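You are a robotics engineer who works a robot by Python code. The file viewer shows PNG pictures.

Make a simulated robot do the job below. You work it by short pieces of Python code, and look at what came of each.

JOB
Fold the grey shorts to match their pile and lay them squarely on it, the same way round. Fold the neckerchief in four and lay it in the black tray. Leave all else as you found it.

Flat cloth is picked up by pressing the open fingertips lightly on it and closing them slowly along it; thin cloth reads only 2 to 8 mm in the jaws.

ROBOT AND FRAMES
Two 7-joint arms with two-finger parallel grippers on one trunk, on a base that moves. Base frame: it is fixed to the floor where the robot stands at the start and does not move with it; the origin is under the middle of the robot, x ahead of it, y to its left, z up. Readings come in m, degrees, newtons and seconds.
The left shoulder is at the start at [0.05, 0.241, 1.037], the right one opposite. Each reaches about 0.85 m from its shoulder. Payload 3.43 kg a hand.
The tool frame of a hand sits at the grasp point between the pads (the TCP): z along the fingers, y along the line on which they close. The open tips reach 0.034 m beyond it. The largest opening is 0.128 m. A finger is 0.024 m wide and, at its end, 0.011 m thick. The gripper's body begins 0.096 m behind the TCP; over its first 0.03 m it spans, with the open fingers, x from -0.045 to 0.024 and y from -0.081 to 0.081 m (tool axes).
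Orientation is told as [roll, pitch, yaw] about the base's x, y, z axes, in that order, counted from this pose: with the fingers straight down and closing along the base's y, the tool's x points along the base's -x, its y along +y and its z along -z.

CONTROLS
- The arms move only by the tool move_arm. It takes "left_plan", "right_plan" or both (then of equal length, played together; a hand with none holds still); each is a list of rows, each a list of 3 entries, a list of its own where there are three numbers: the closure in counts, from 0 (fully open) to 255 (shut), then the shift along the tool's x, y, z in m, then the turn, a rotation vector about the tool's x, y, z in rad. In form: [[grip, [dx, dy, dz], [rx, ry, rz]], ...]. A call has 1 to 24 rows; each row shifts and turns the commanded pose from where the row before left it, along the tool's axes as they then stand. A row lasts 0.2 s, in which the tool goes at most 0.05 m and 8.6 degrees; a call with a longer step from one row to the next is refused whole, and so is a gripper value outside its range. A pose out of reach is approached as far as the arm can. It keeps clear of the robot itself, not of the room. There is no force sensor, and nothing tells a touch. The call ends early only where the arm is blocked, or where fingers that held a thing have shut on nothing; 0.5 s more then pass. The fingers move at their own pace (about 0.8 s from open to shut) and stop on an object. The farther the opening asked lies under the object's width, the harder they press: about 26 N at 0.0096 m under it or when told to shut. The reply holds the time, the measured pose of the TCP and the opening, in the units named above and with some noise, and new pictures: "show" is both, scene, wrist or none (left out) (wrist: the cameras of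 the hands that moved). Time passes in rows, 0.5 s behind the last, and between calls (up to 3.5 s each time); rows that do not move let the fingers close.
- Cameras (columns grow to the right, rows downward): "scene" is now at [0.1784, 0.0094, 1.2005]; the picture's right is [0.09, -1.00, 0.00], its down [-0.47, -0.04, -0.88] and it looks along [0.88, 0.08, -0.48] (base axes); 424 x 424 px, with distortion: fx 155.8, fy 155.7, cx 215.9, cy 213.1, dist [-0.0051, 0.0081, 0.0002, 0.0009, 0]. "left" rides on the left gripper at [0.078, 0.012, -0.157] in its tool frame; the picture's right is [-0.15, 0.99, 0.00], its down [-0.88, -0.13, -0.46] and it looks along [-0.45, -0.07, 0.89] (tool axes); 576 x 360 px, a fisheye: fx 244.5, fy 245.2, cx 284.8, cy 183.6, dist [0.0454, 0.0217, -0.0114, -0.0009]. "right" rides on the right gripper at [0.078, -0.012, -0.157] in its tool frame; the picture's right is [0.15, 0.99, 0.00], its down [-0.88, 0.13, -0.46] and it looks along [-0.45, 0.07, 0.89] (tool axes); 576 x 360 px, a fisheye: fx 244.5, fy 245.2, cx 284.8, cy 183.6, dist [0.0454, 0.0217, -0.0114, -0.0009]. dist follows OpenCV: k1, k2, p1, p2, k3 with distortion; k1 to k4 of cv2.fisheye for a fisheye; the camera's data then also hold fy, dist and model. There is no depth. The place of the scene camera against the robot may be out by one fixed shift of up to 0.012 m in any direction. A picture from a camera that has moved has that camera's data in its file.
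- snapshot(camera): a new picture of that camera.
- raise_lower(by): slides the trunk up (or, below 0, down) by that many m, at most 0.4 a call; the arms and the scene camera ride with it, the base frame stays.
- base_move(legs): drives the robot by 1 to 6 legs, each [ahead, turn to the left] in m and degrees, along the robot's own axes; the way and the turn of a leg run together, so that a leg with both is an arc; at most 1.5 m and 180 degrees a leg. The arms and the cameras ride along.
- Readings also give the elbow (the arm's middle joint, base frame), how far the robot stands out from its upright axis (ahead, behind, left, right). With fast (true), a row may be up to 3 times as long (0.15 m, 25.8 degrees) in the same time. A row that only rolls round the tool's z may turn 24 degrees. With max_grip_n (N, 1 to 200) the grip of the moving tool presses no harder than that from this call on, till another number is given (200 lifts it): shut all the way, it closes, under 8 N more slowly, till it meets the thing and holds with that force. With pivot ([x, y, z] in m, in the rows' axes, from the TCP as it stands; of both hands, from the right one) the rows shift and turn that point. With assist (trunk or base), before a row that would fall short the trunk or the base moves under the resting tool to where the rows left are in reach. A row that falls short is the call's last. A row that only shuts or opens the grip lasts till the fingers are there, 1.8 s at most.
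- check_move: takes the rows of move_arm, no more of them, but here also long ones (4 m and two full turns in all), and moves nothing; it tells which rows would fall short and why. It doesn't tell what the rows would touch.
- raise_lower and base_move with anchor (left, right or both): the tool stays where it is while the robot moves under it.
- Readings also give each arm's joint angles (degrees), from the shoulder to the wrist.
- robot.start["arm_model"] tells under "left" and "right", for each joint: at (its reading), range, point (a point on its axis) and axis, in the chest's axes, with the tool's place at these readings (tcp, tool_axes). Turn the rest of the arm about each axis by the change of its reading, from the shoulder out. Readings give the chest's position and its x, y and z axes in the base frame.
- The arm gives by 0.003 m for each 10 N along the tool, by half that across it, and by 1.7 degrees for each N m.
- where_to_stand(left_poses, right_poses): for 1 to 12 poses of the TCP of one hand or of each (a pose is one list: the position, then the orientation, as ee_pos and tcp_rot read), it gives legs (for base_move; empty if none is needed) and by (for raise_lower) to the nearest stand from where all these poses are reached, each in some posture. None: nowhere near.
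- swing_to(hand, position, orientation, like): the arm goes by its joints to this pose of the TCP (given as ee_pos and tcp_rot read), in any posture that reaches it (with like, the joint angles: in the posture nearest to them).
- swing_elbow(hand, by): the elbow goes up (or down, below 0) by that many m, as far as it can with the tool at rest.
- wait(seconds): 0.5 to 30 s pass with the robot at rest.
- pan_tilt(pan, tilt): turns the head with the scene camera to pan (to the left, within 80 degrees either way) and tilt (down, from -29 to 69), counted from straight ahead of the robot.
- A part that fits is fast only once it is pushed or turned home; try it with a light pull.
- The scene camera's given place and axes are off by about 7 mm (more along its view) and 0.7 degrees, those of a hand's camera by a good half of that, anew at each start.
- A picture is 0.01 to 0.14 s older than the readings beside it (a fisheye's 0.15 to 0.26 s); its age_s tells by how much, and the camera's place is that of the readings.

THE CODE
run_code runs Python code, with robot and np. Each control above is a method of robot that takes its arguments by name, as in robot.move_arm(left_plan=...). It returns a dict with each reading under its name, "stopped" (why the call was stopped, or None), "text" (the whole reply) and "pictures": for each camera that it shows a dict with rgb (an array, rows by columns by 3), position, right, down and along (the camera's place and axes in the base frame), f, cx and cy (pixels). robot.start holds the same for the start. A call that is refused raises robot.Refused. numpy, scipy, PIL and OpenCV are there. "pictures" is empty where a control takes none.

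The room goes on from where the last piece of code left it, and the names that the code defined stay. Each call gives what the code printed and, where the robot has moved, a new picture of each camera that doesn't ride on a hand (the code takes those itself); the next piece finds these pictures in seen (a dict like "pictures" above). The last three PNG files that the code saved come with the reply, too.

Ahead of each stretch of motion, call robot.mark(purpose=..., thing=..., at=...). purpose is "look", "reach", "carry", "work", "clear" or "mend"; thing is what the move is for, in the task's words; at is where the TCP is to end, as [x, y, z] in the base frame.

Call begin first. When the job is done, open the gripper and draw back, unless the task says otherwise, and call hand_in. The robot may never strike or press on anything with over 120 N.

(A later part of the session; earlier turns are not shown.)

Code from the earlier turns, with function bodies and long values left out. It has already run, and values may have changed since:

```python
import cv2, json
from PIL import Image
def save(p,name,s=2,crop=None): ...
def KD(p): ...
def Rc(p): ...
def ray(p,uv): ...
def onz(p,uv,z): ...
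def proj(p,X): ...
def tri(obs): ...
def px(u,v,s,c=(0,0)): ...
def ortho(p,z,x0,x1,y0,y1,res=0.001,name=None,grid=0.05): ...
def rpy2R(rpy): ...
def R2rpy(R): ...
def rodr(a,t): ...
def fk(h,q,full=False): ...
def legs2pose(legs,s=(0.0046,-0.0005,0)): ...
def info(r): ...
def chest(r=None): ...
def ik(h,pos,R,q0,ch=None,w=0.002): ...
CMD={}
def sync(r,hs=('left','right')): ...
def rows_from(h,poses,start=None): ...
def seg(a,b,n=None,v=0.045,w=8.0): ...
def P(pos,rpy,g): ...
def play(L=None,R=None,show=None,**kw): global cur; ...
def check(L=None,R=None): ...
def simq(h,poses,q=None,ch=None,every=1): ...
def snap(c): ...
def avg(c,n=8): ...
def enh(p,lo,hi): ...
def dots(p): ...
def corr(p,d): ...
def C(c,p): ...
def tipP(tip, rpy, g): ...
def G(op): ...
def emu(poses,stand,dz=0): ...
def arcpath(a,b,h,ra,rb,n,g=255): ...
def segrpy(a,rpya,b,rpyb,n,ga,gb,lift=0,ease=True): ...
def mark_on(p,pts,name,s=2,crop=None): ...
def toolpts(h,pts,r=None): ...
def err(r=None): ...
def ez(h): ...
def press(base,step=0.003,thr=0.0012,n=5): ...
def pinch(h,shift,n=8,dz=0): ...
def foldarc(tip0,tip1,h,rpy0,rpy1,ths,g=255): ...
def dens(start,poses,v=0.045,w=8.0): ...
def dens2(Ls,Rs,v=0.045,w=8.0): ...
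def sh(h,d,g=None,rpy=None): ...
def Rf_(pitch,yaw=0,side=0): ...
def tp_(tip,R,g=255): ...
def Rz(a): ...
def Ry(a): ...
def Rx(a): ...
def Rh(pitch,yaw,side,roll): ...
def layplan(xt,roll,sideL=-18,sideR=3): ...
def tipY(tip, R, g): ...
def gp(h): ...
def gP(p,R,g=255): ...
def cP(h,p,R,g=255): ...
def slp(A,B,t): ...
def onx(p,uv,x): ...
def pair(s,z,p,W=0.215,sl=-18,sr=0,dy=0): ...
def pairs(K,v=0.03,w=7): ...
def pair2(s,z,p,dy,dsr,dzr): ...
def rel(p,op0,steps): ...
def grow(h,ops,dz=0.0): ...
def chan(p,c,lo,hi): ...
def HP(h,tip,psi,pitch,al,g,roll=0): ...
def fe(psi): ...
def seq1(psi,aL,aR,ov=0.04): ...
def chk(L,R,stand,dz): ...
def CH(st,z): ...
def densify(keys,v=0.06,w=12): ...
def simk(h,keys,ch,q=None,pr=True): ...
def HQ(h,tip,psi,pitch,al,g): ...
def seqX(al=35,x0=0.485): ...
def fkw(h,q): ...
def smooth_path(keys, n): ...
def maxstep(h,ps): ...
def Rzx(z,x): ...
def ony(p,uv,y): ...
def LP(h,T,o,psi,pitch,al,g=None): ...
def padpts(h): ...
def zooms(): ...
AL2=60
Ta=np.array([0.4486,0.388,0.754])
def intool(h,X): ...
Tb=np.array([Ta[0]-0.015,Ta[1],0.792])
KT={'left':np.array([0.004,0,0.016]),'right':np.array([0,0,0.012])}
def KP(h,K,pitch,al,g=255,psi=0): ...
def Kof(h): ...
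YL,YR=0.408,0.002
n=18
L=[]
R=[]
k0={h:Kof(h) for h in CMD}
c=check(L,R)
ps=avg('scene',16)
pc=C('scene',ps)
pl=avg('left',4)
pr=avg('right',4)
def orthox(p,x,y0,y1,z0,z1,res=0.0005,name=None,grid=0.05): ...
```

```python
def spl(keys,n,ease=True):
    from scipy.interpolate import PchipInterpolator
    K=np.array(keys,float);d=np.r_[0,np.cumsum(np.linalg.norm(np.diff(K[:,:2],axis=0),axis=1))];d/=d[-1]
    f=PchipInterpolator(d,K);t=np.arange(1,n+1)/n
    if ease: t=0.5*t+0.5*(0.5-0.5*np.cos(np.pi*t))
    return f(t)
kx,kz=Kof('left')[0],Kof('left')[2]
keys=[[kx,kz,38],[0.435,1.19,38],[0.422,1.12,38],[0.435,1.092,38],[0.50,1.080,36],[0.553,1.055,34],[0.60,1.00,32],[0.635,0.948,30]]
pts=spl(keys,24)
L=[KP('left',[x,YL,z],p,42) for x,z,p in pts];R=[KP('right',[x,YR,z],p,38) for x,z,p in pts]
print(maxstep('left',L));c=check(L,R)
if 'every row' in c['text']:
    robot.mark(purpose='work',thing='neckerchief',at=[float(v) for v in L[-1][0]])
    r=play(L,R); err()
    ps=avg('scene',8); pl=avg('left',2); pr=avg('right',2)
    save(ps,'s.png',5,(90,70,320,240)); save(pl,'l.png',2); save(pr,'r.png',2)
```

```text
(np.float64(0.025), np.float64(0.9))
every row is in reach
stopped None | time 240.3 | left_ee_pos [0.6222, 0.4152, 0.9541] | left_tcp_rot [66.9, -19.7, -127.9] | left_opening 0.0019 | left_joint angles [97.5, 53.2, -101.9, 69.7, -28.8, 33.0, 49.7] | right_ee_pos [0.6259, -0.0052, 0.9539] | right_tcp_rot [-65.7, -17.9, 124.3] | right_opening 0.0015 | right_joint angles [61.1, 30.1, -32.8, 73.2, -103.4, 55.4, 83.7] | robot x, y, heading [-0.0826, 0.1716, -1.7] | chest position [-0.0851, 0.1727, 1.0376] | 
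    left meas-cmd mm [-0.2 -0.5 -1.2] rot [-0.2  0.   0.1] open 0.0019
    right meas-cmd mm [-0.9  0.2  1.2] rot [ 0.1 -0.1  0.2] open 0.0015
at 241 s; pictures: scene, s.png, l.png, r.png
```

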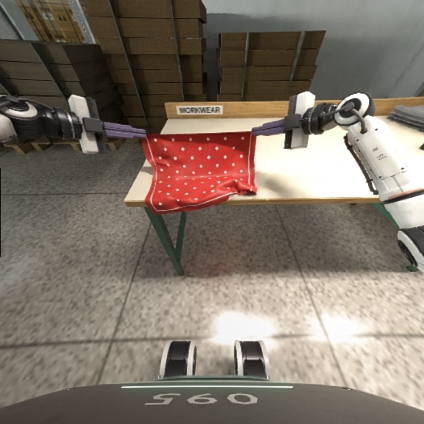

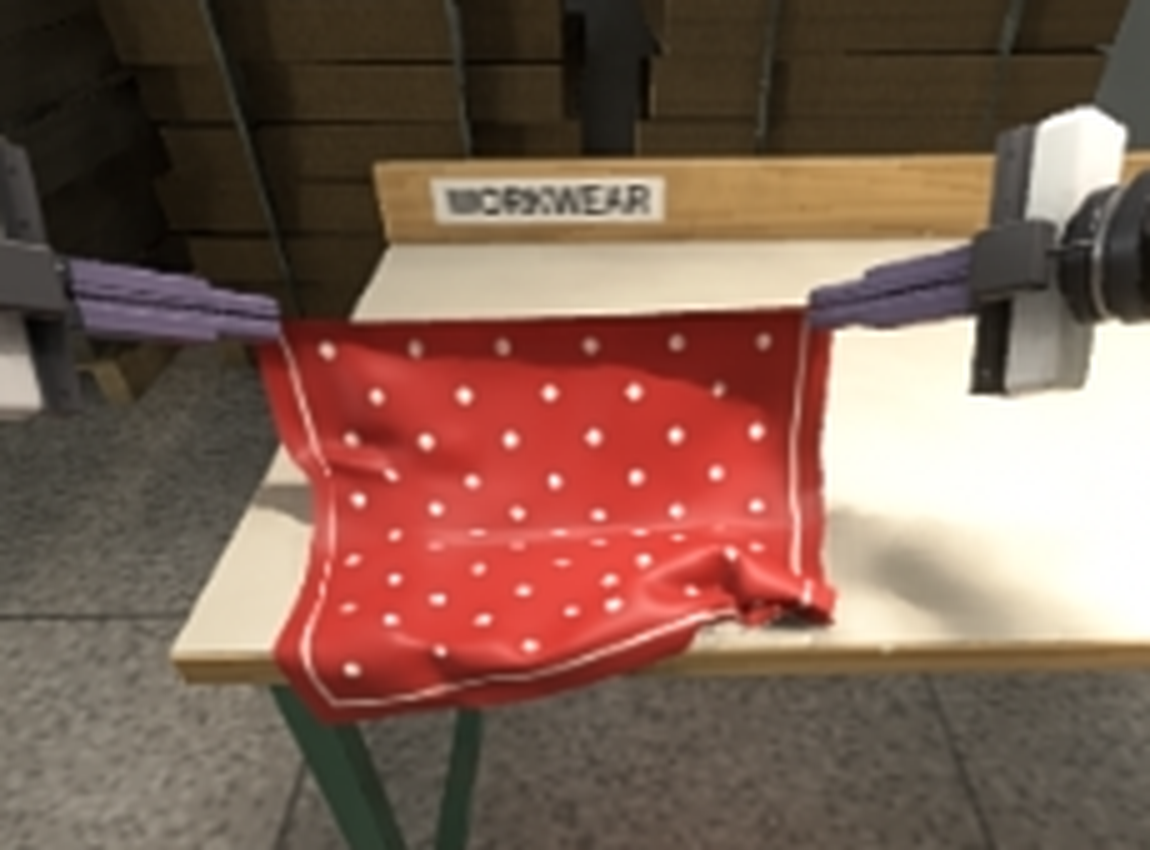

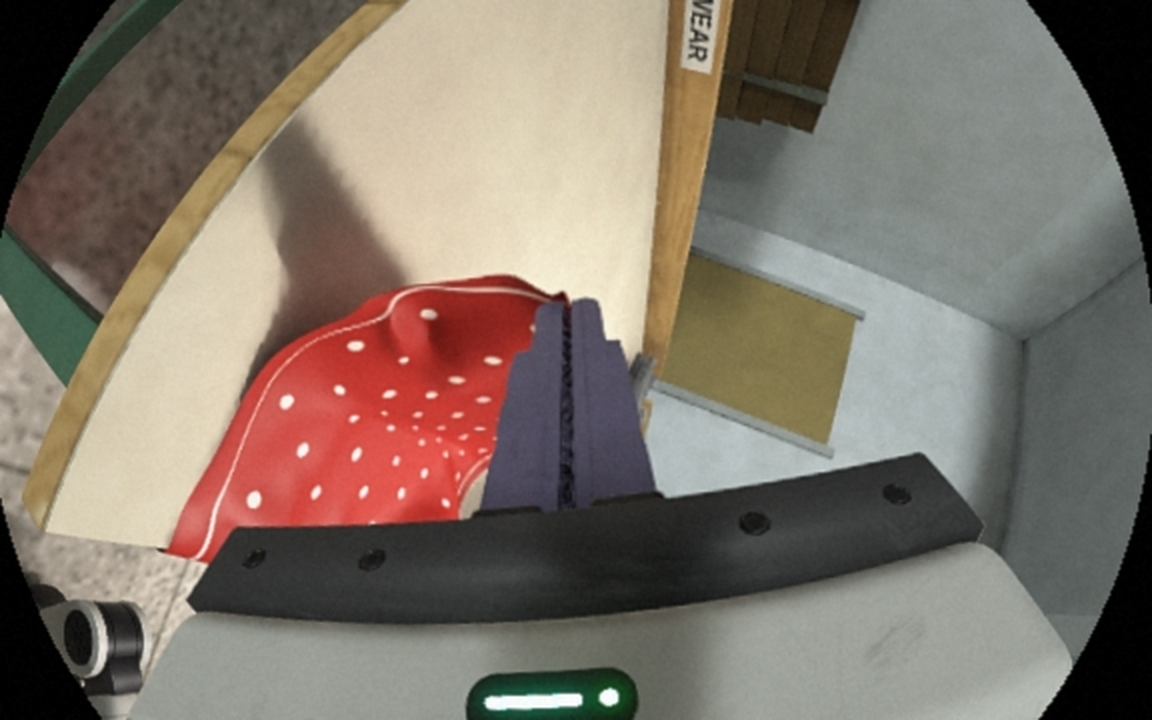

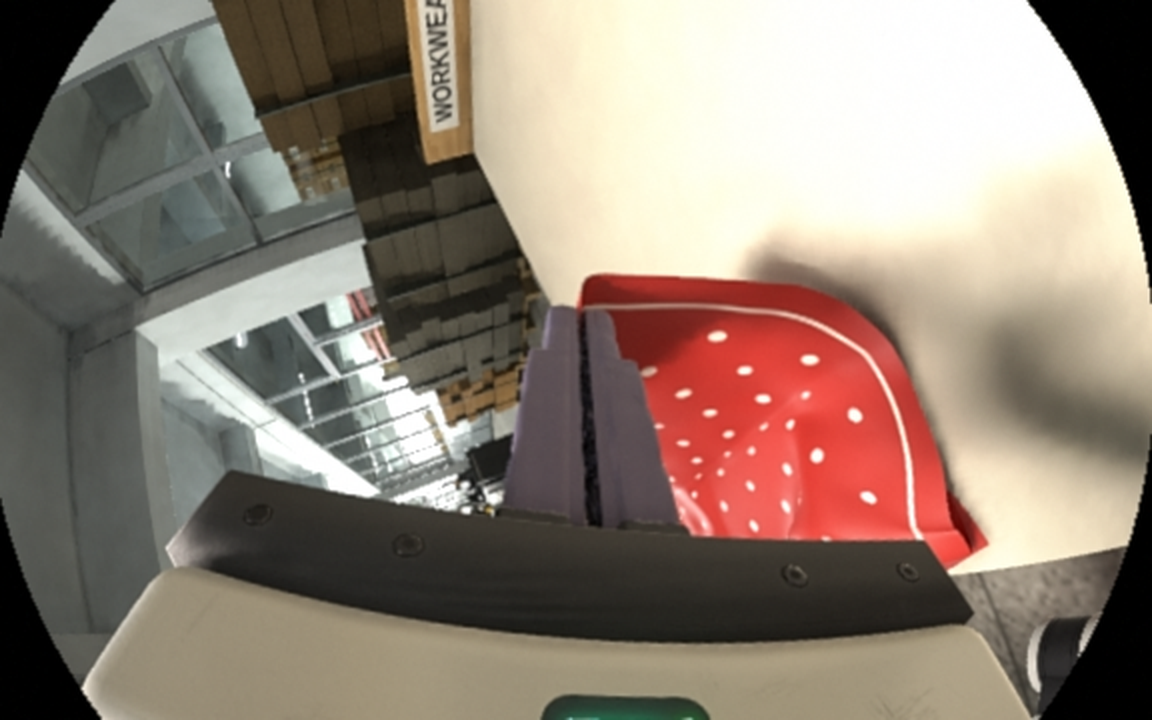

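```python
keys=[[0.635,0.948,30],[0.575,1.06,34],[0.52,1.16,38],[0.47,1.205,38],[0.42,1.21,38],[0.39,1.20,38]]
pts=spl(keys,15)
L=[KP('left',[x,YL,z],p,42) for x,z,p in pts];R=[KP('right',[x,YR,z],p,38) for x,z,p in pts]
print(maxstep('left',L));c=check(L,R)
if 'every row' in c['text']:
    robot.mark(purpose='mend',thing='neckerchief',at=[float(v) for v in L[-1][0]])
    r=play(L,R); err()
    ps=avg('scene',8); pl=avg('left',2); pr=avg('right',2)
    save(ps,'s.png',4,(30,0,330,260)); save(pl,'l.png',2); save(pr,'r.png',2)
```

```text
(np.float64(0.0339), np.float64(1.5))
every row is in reach
stopped None | time 244.6 | left_ee_pos [0.3786, 0.4155, 1.2085] | left_tcp_rot [59.9, -24.5, -125.4] | left_opening 0.0019 | left_joint angles [150.0, 72.4, -106.2, 100.7, -49.9, 64.6, 106.8] | right_ee_pos [0.3814, -0.0054, 1.2061] | right_tcp_rot [-58.6, -22.3, 121.8] | right_opening 0.0015 | right_joint angles [88.8, 41.4, -23.4, 104.7, -91.1, 95.1, 130.4] | robot x, y, heading [-0.0825, 0.1716, -1.7] | chest position [-0.085, 0.1726, 1.0364] | 
    left meas-cmd mm [ 0.1 -0.2 -0.5] rot [-0.2  0.1 -0. ] open 0.0019
    right meas-cmd mm [-1.1 -0.   0.3] rot [ 0.1 -0.2  0.1] open 0.0015
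at 247 s; pictures: scene, s.png, l.png, r.png
```

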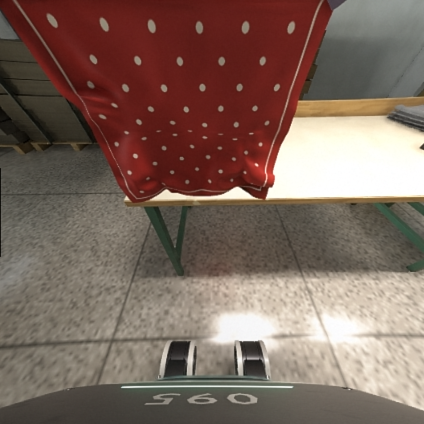

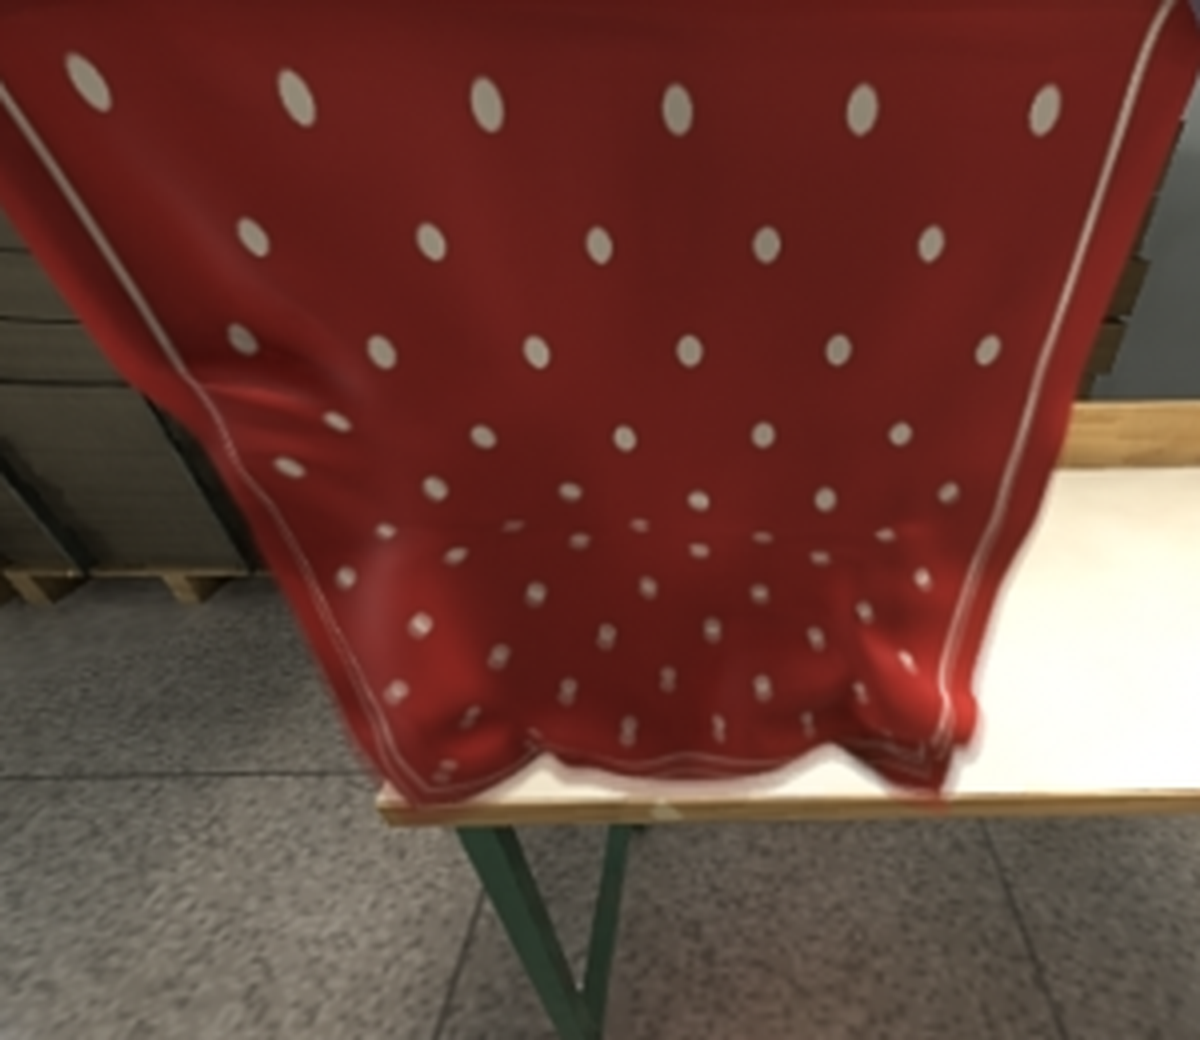

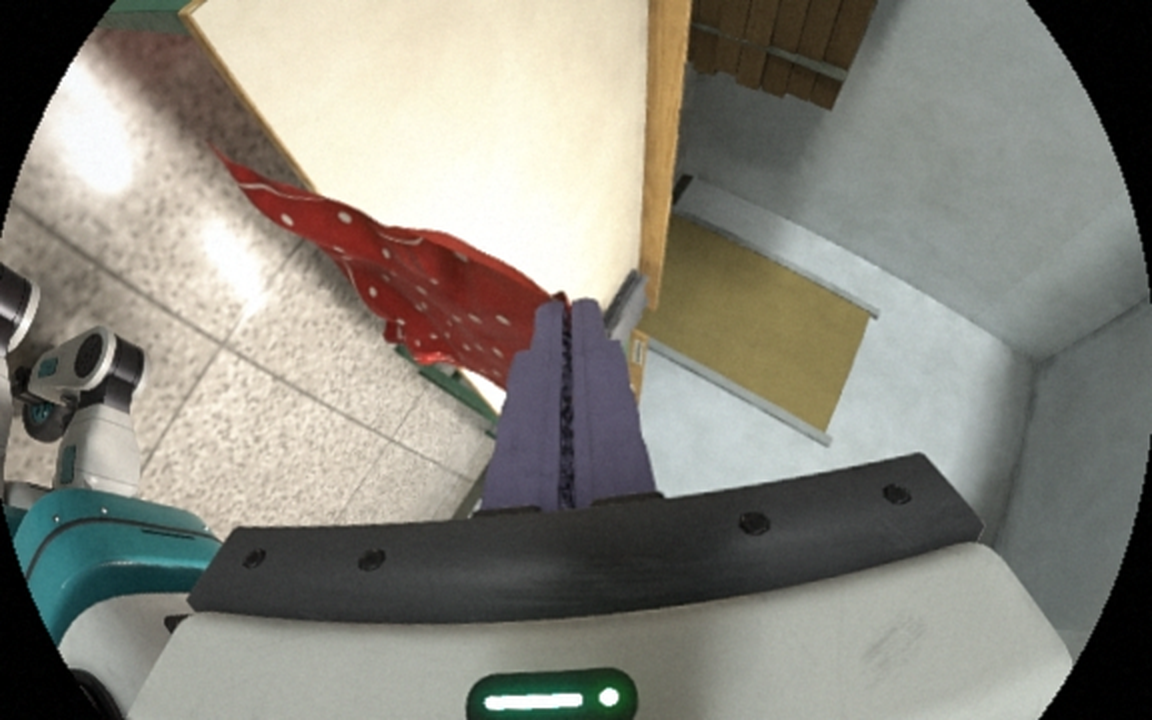

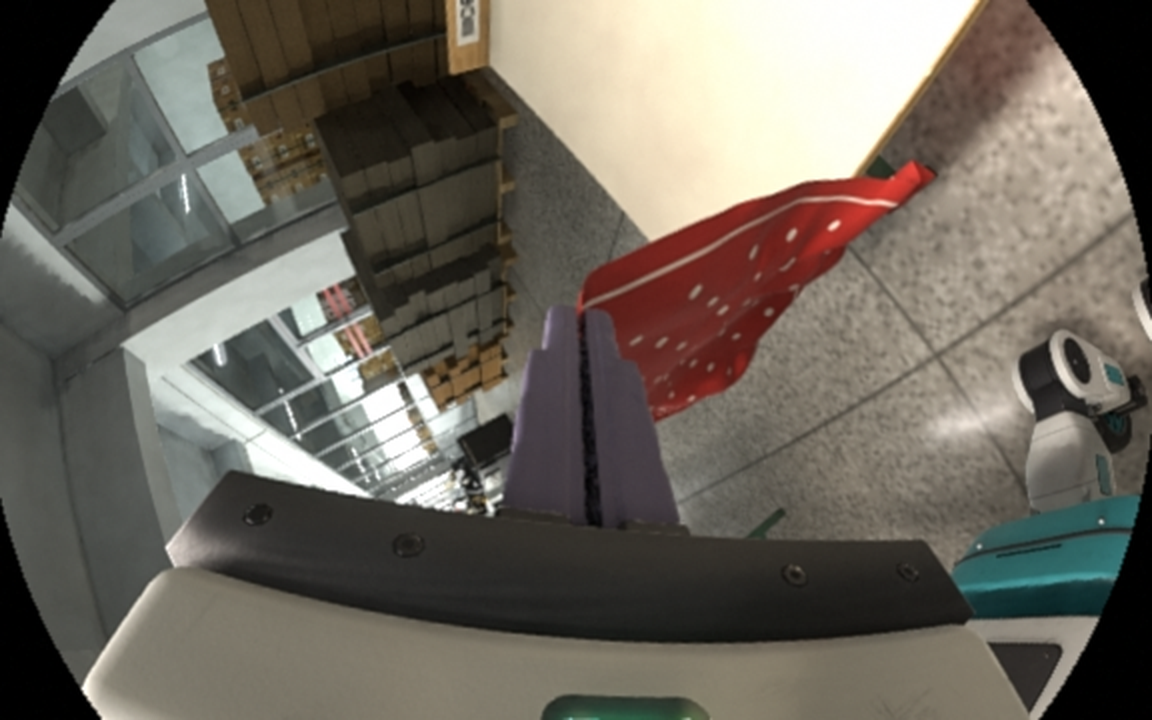

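```python
ps=avg('scene',10); pc=C('scene',ps); pl=avg('left',3); pr=avg('right',3)
orthox(enh(pc,0,180),0.405,-0.06,0.47,0.78,1.23,name='o1.png')
save(enh(pl,0,200),'l.png',6,(85,55,295,210)); save(enh(pr,0,200),'r.png',6,(275,60,485,220))
```

```text
at 247 s; pictures: o1.png, l.png, r.png
```

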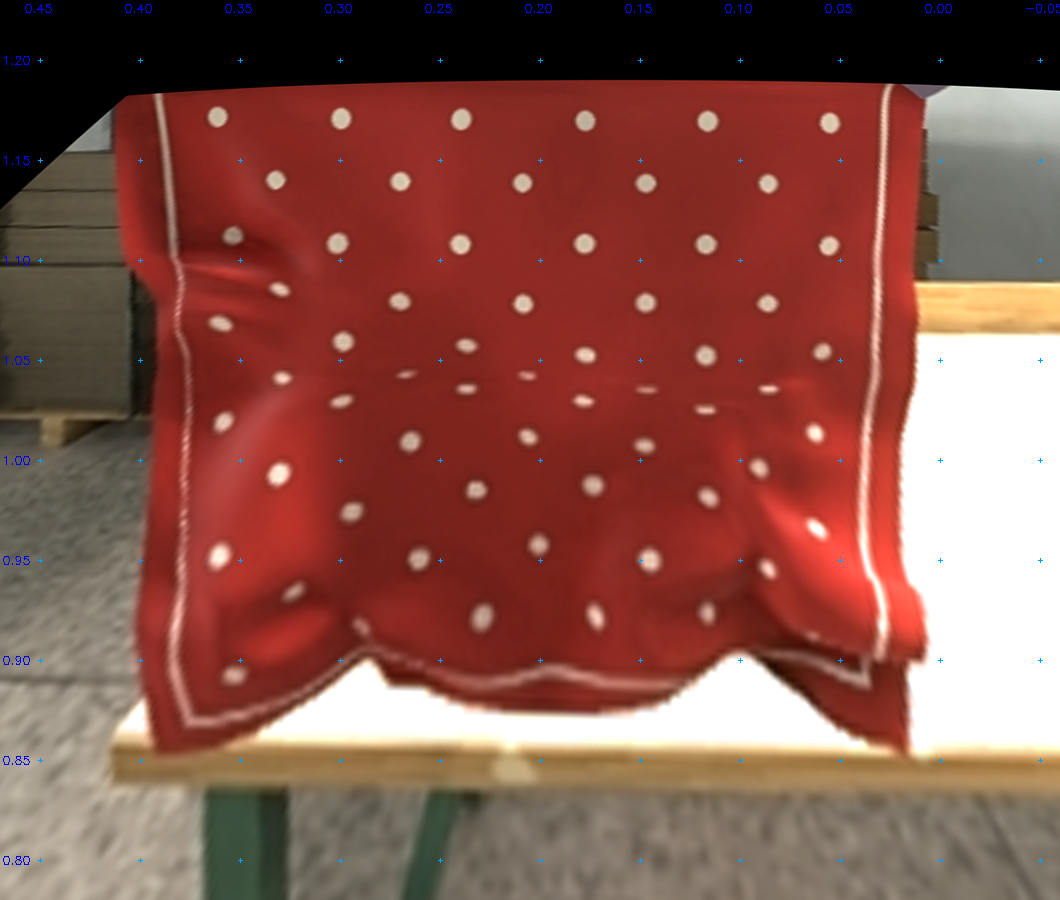

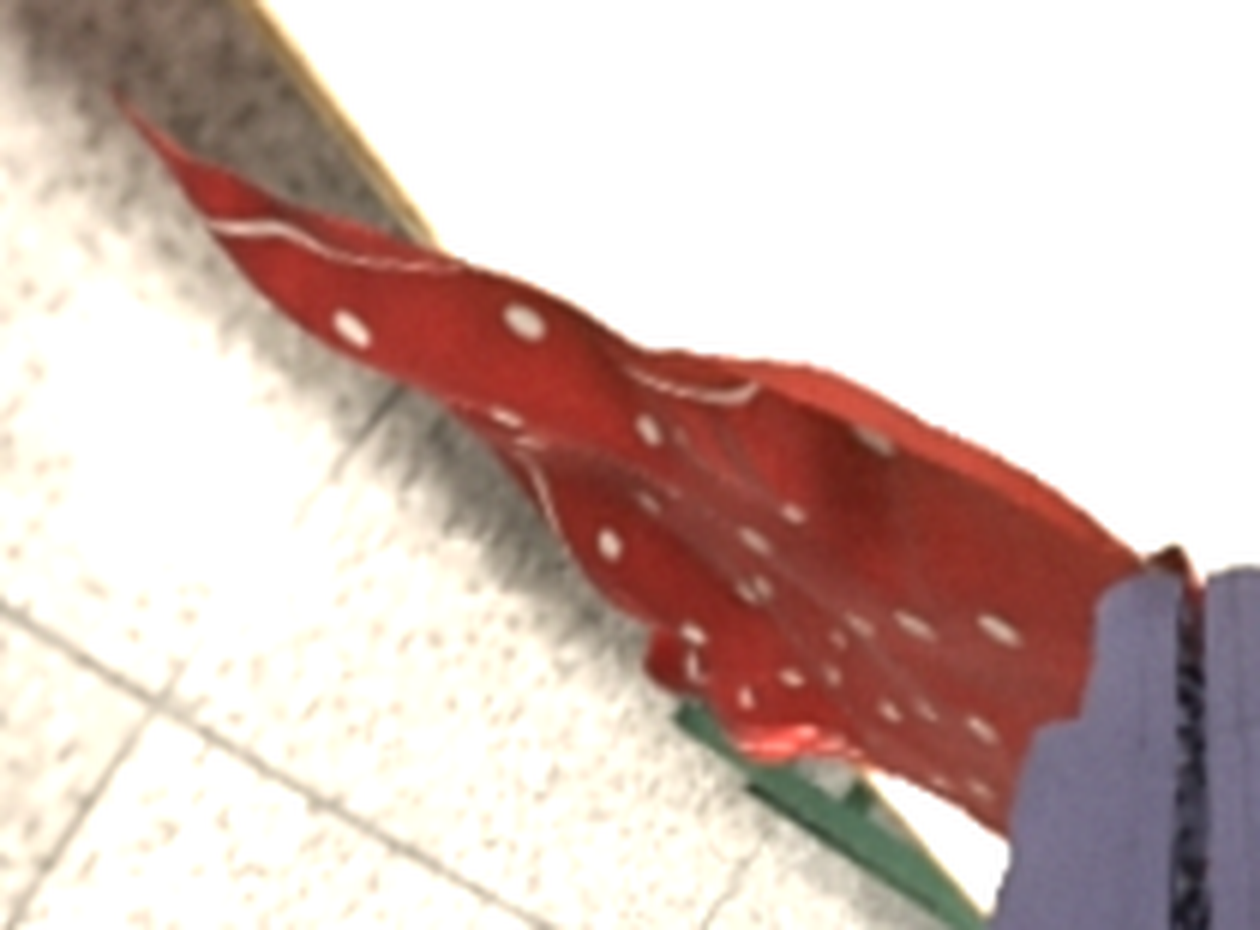

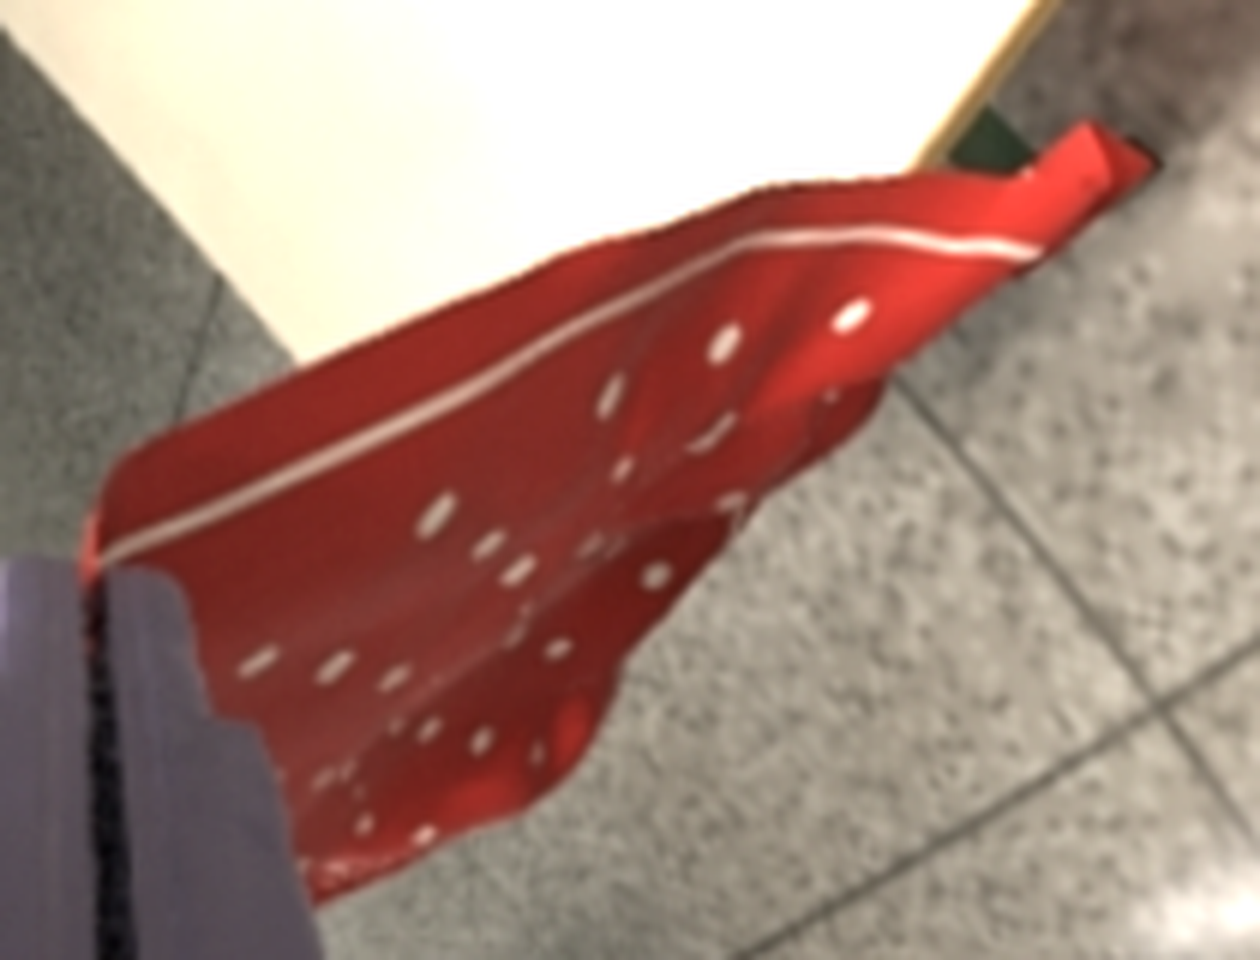

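```python
keys=[[0.39,1.20,38],[0.388,1.15,38],[0.392,1.105,38],[0.41,1.080,38],[0.45,1.072,37],[0.50,1.063,36],[0.545,1.041,34],[0.585,0.995,32],[0.618,0.948,30]]
pts=spl(keys,24)
L=[KP('left',[x,YL,z],p,42) for x,z,p in pts];R=[KP('right',[x,YR,z],p,38) for x,z,p in pts]
print(maxstep('left',L));c=check(L,R)
if 'every row' in c['text']:
    robot.mark(purpose='work',thing='neckerchief',at=[float(v) for v in L[-1][0]])
    r=play(L,R); err()
    ps=avg('scene',8); pl=avg('left',2); pr=avg('right',2)
    save(ps,'s.png',7,(115,105,285,235)); save(pl,'l.png',2); save(pr,'r.png',2)
```

```text
(np.float64(0.0212), np.float64(0.9))
every row is in reach
stopped None | time 252.3 | left_ee_pos [0.6058, 0.4159, 0.9543] | left_tcp_rot [66.8, -19.9, -128.1] | left_opening 0.0019 | left_joint angles [99.0, 56.3, -103.2, 74.6, -29.8, 31.7, 51.3] | right_ee_pos [0.609, -0.0052, 0.9536] | right_tcp_rot [-65.7, -18.0, 124.2] | right_opening 0.0015 | right_joint angles [58.3, 31.5, -30.6, 78.9, -105.6, 56.6, 87.0] | robot x, y, heading [-0.0826, 0.1716, -1.7] | chest position [-0.0851, 0.1727, 1.0359] | 
    left meas-cmd mm [ 0.4  0.2 -1. ] rot [-0.3  0.2 -0.1] open 0.0019
    right meas-cmd mm [-0.8  0.2  0.9] rot [ 0.1 -0.1  0.1] open 0.0015
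at 253 s; pictures: scene, s.png, l.png, r.png
```

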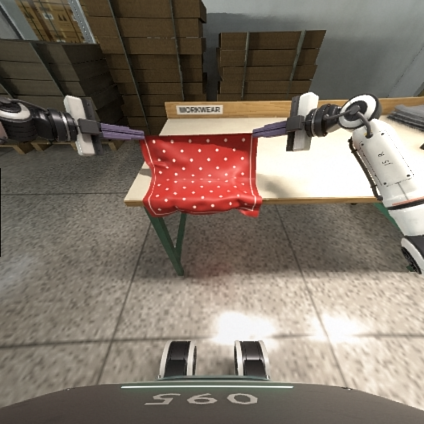

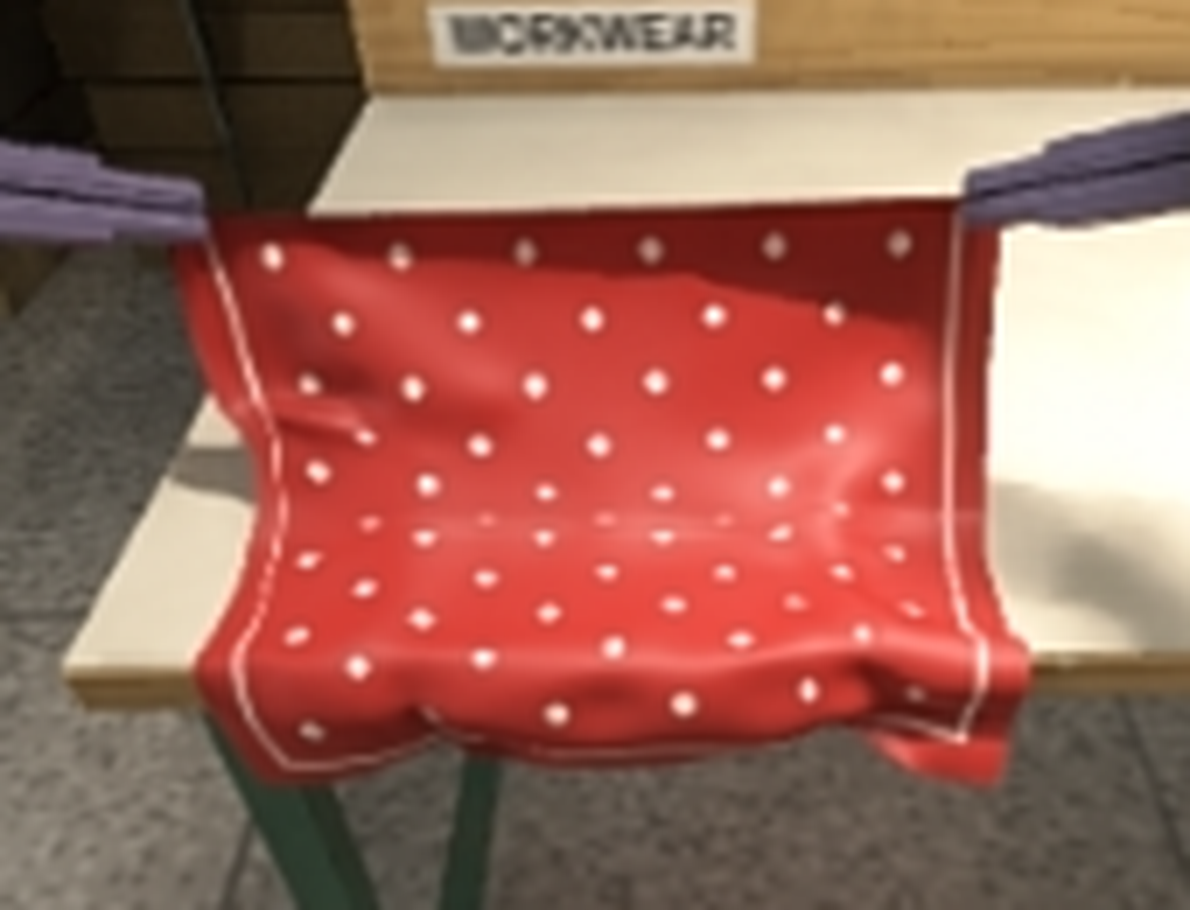

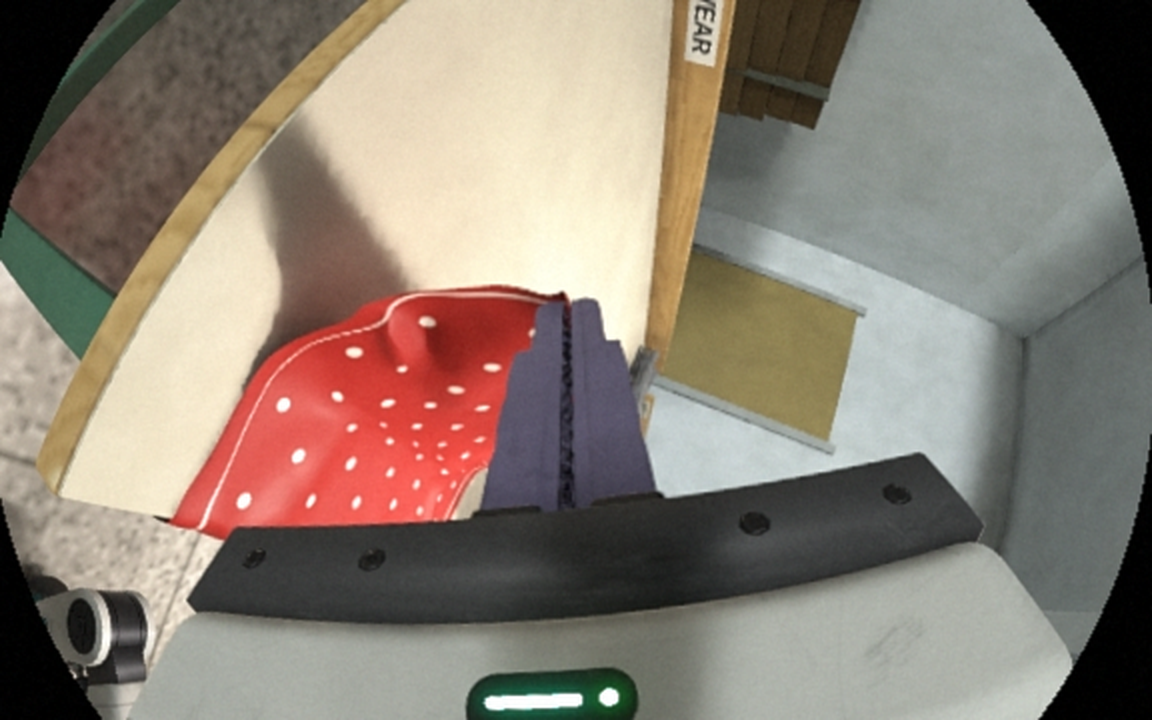

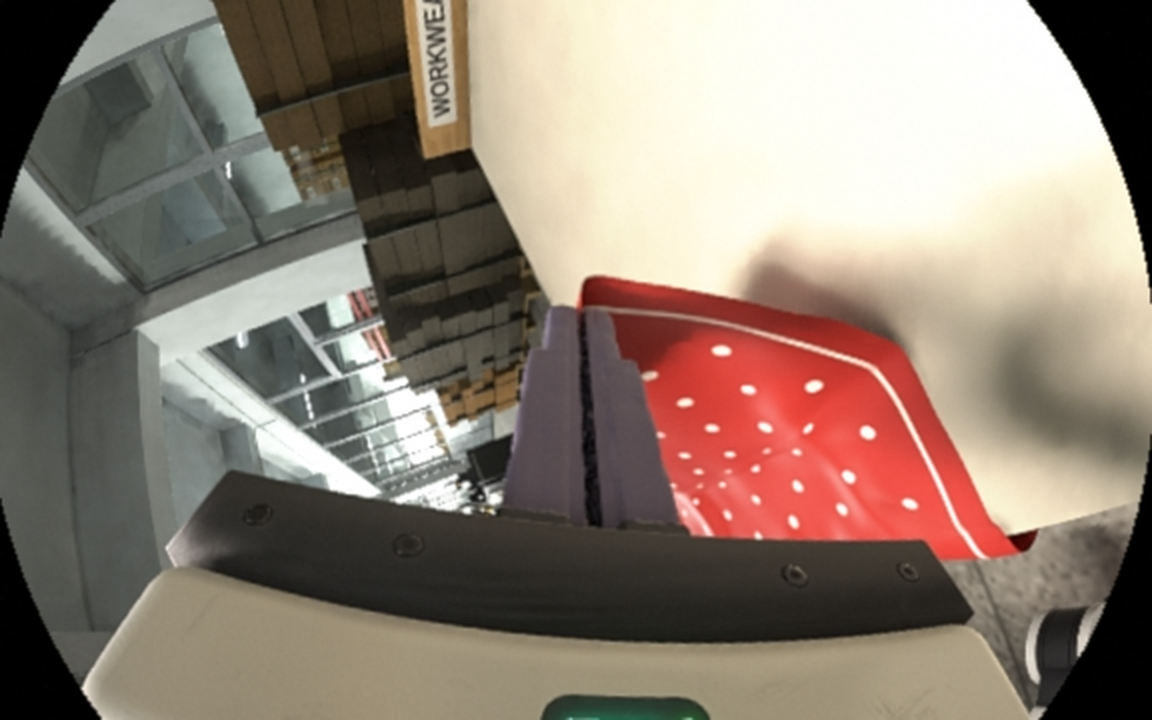

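```python
pc=C('scene',ps);c2=(115,105)
for nm,uv in [('r6',[(370,523),(487,519),(605,519),(724,519),(841,509)]),('r7',[(425,538),(544,538),(662,537),(780,533)]),('r8',[(486,578),(607,572),(725,572)]),('r9',[(422,619),(548,613),(674,604),(795,601)]),('r10',[(357,667),(484,658),(614,648),(740,639)])]:
    print(nm,onz(pc,[px(*a,7,c2) for a in uv],0.803).round(3)[:,:2].tolist())
print('edge',onz(pc,[px(150,668,7,c2),px(1100,652,7,c2)],0.80).round(3).tolist())
def onx_(p,uv,x):
    d=ray(p,uv); o=np.array(p['position']); return (o+d*((x-o[0])/d[:,0])[:,None]).round(3)
print('hem',onx_(pc,[px(*a,7,c2) for a in [(283,787),(400,762),(600,768),(700,765),(860,730),(1000,787)]],0.45).tolist())
print('right kink',onz(pr,[px(900,342,2)],0.803).round(3), tri([(pr,px(900,342,2)),(pc,px(985,515,7,c2))]))
ortho(pc,0.803,0.40,0.70,-0.05,0.47,0.0005,'o1.png')
```

```text
r6 [[0.579, 0.335], [0.581, 0.272], [0.578, 0.207], [0.576, 0.142], [0.583, 0.077]]
r7 [[0.565, 0.304], [0.563, 0.24], [0.561, 0.176], [0.562, 0.113]]
r8 [[0.53, 0.267], [0.532, 0.205], [0.53, 0.144]]
r9 [[0.499, 0.296], [0.501, 0.233], [0.506, 0.17], [0.506, 0.109]]
r10 [[0.465, 0.322], [0.469, 0.262], [0.474, 0.2], [0.479, 0.138]]
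edge [[0.471, 0.423, 0.8], [0.467, -0.036, 0.8]]
hem [[0.45, 0.373, 0.734], [0.45, 0.31, 0.751], [0.45, 0.21, 0.743], [0.45, 0.159, 0.743], [0.45, 0.08, 0.767], [0.45, 0.001, 0.72]]
right kink [[ 0.562 -0.003  0.803]] (array([ 0.5643, -0.001 ,  0.806 ]), [0.0047, 0.0047])
at 253 s; pictures: o1.png
```

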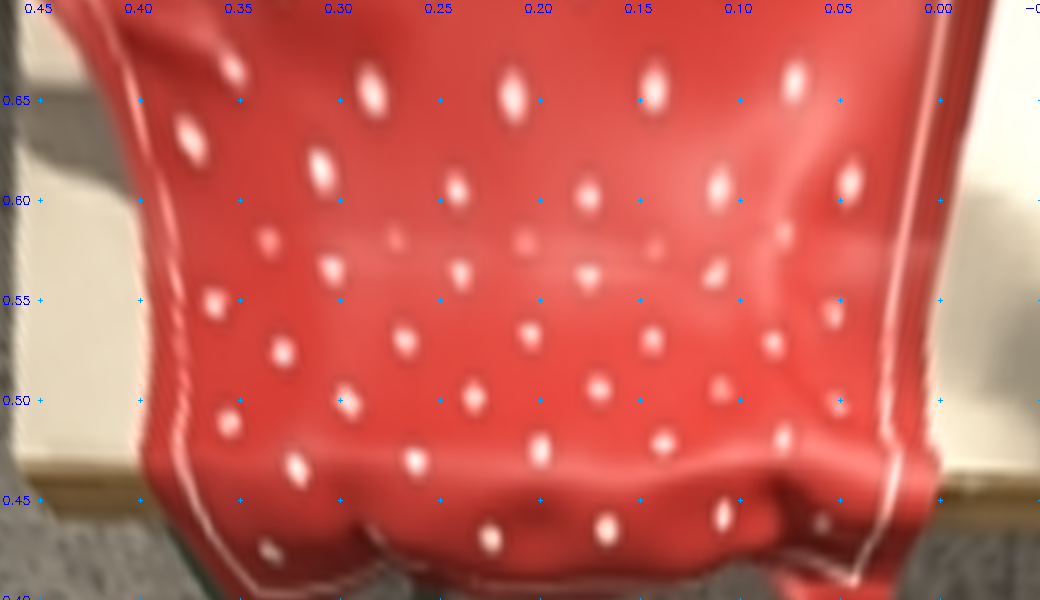

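```python
pts=spl([[0.618,0.948,30],[0.66,0.938,27],[0.705,0.925,24]],7)
L=[KP('left',[x,YL,z],p,42) for x,z,p in pts];R=[KP('right',[x,YR,z],p,38) for x,z,p in pts]
c=check(L,R)
if 'every row' in c['text']:
    robot.mark(purpose='work',thing='neckerchief',at=[float(v) for v in L[-1][0]])
    r=play(L,R); err()
    ps=avg('scene',8); pl=avg('left',2); pr=avg('right',2)
    save(ps,'s.png',7,(115,105,285,235)); save(pl,'l.png',2); save(pr,'r.png',2)
```

```text
every row is in reach
stopped None | time 255.2 | left_ee_pos [0.692, 0.4158, 0.9303] | left_tcp_rot [71.6, -16.0, -129.4] | left_opening 0.0019 | left_joint angles [86.7, 38.2, -90.5, 41.7, -22.8, 41.2, 32.1] | right_ee_pos [0.6959, -0.0062, 0.9296] | right_tcp_rot [-70.8, -14.4, 125.4] | right_opening 0.0015 | right_joint angles [66.5, 19.1, -29.5, 47.8, -98.5, 49.0, 59.4] | robot x, y, heading [-0.0826, 0.1716, -1.7] | chest position [-0.0849, 0.1727, 1.0358] | 
    left meas-cmd mm [ 0.3  0.1 -0.6] rot [-0.1  0.2  0. ] open 0.0019
    right meas-cmd mm [-0.5 -0.8  0.8] rot [-0.  -0.2 -0.2] open 0.0015
at 255 s; pictures: scene, s.png, l.png, r.png
```

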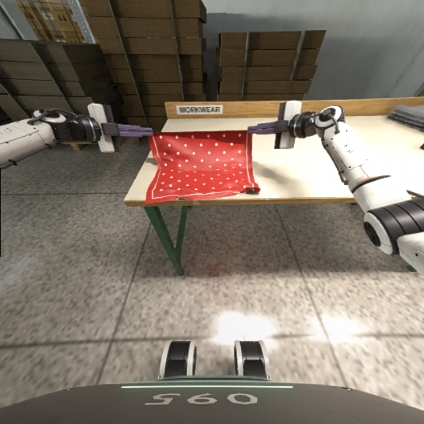

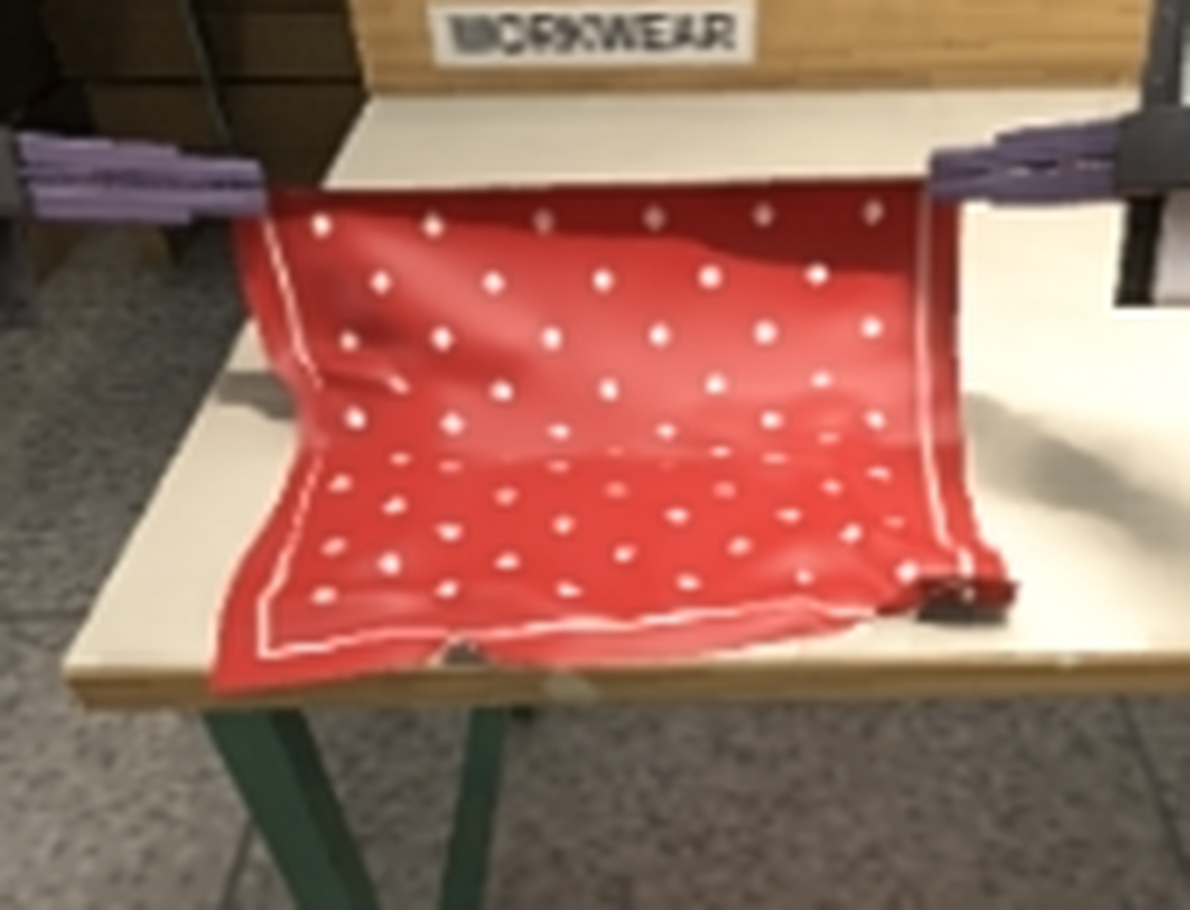

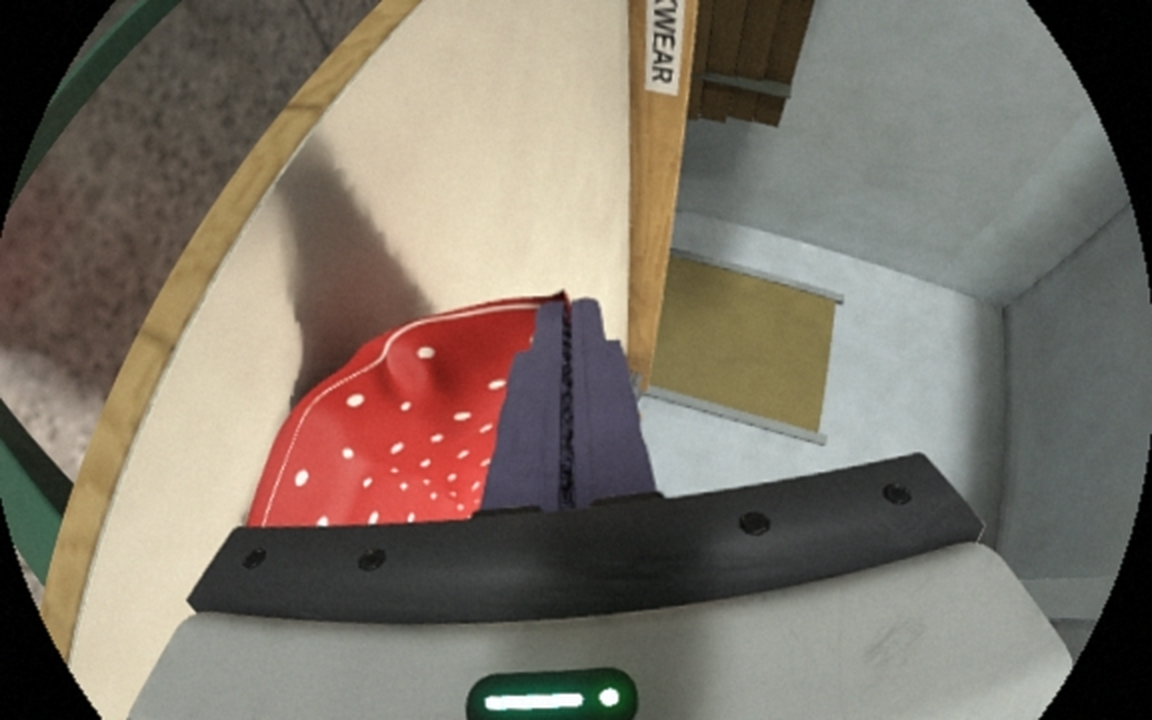

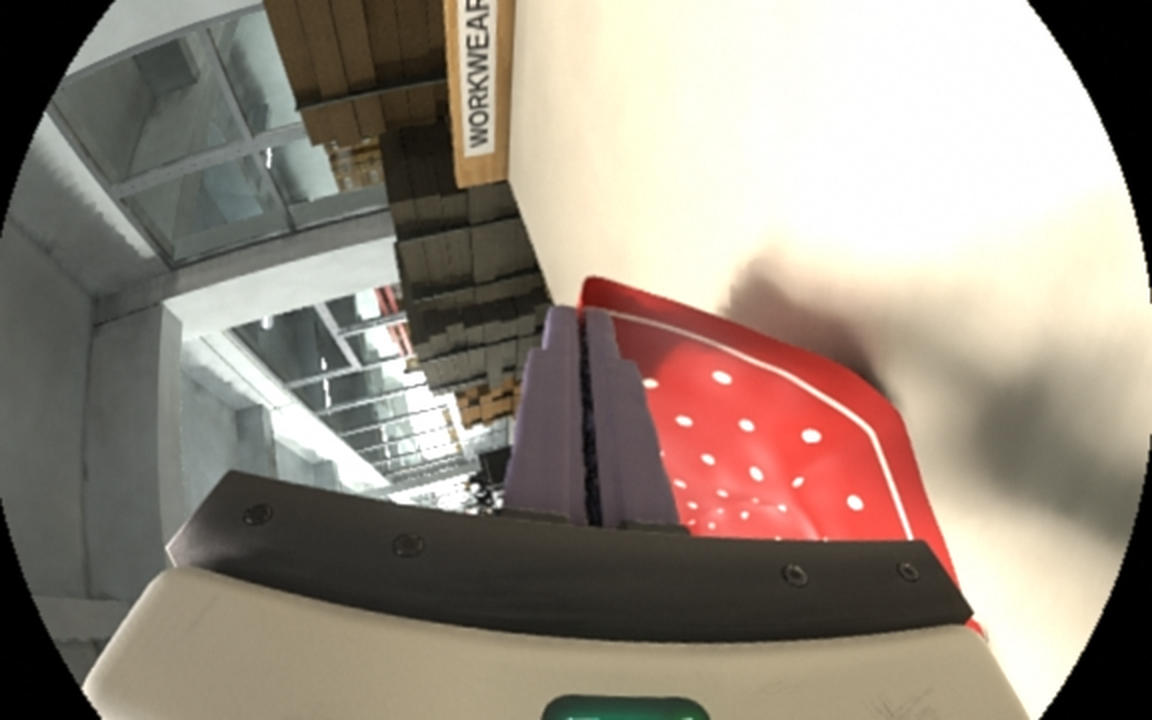

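```python
pc=C('scene',ps)
print('r6',onz(pc,[px(*a,7,c2) for a in [(400,458),(505,452),(612,452),(720,451),(828,438)]],0.803).round(3)[:,:2].tolist())
print('hem',onz(pc,[px(*a,7,c2) for a in [(210,693),(400,672),(560,668),(700,658),(860,625),(1005,620)]],0.803).round(3)[:,:2].tolist())
cx=0.632
keys=[[0.705,0.925,24],[0.665,0.944,26],[cx-0.012,0.950,28],[0.565,0.938,28],[0.52,0.908,26],[0.488,0.868,24]]
pts=spl(keys,15)
L=[KP('left',[x,YL,z],p,42) for x,z,p in pts];R=[KP('right',[x,YR,z],p,38) for x,z,p in pts]
c=check(L,R)
if 'every row' in c['text']:
    robot.mark(purpose='work',thing='neckerchief',at=[float(v) for v in L[-1][0]])
    r=play(L,R); err()
    ps=avg('scene',8); pl=avg('left',2); pr=avg('right',2)
    save(ps,'s.png',7,(115,105,285,235)); save(pl,'l.png',2); save(pr,'r.png',2)
```

```text
r6 [[0.642, 0.329], [0.646, 0.268], [0.644, 0.205], [0.642, 0.142], [0.654, 0.077]]
hem [[0.45, 0.387], [0.461, 0.301], [0.461, 0.225], [0.466, 0.158], [0.487, 0.079], [0.488, 0.007]]
every row is in reach
stopped None | time 258.8 | left_ee_pos [0.4751, 0.4157, 0.8733] | left_tcp_rot [71.8, -16.0, -129.3] | left_opening 0.0019 | left_joint angles [78.3, 78.9, -94.2, 108.3, -24.3, 12.4, 30.4] | right_ee_pos [0.4786, -0.0063, 0.8727] | right_tcp_rot [-70.7, -14.4, 125.5] | right_opening 0.0015 | right_joint angles [25.4, 46.5, -23.0, 112.9, -113.3, 41.0, 94.8] | robot x, y, heading [-0.0826, 0.1716, -1.7] | chest position [-0.0849, 0.1727, 1.0375] | 
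    left meas-cmd mm [ 0.4 -0.  -0.6] rot [-0.2  0.1  0.2] open 0.0019
    right meas-cmd mm [-0.8 -0.9  0.9] rot [-0.1 -0.1 -0. ] open 0.0015
at 259 s; pictures: scene, s.png, l.png, r.png
```

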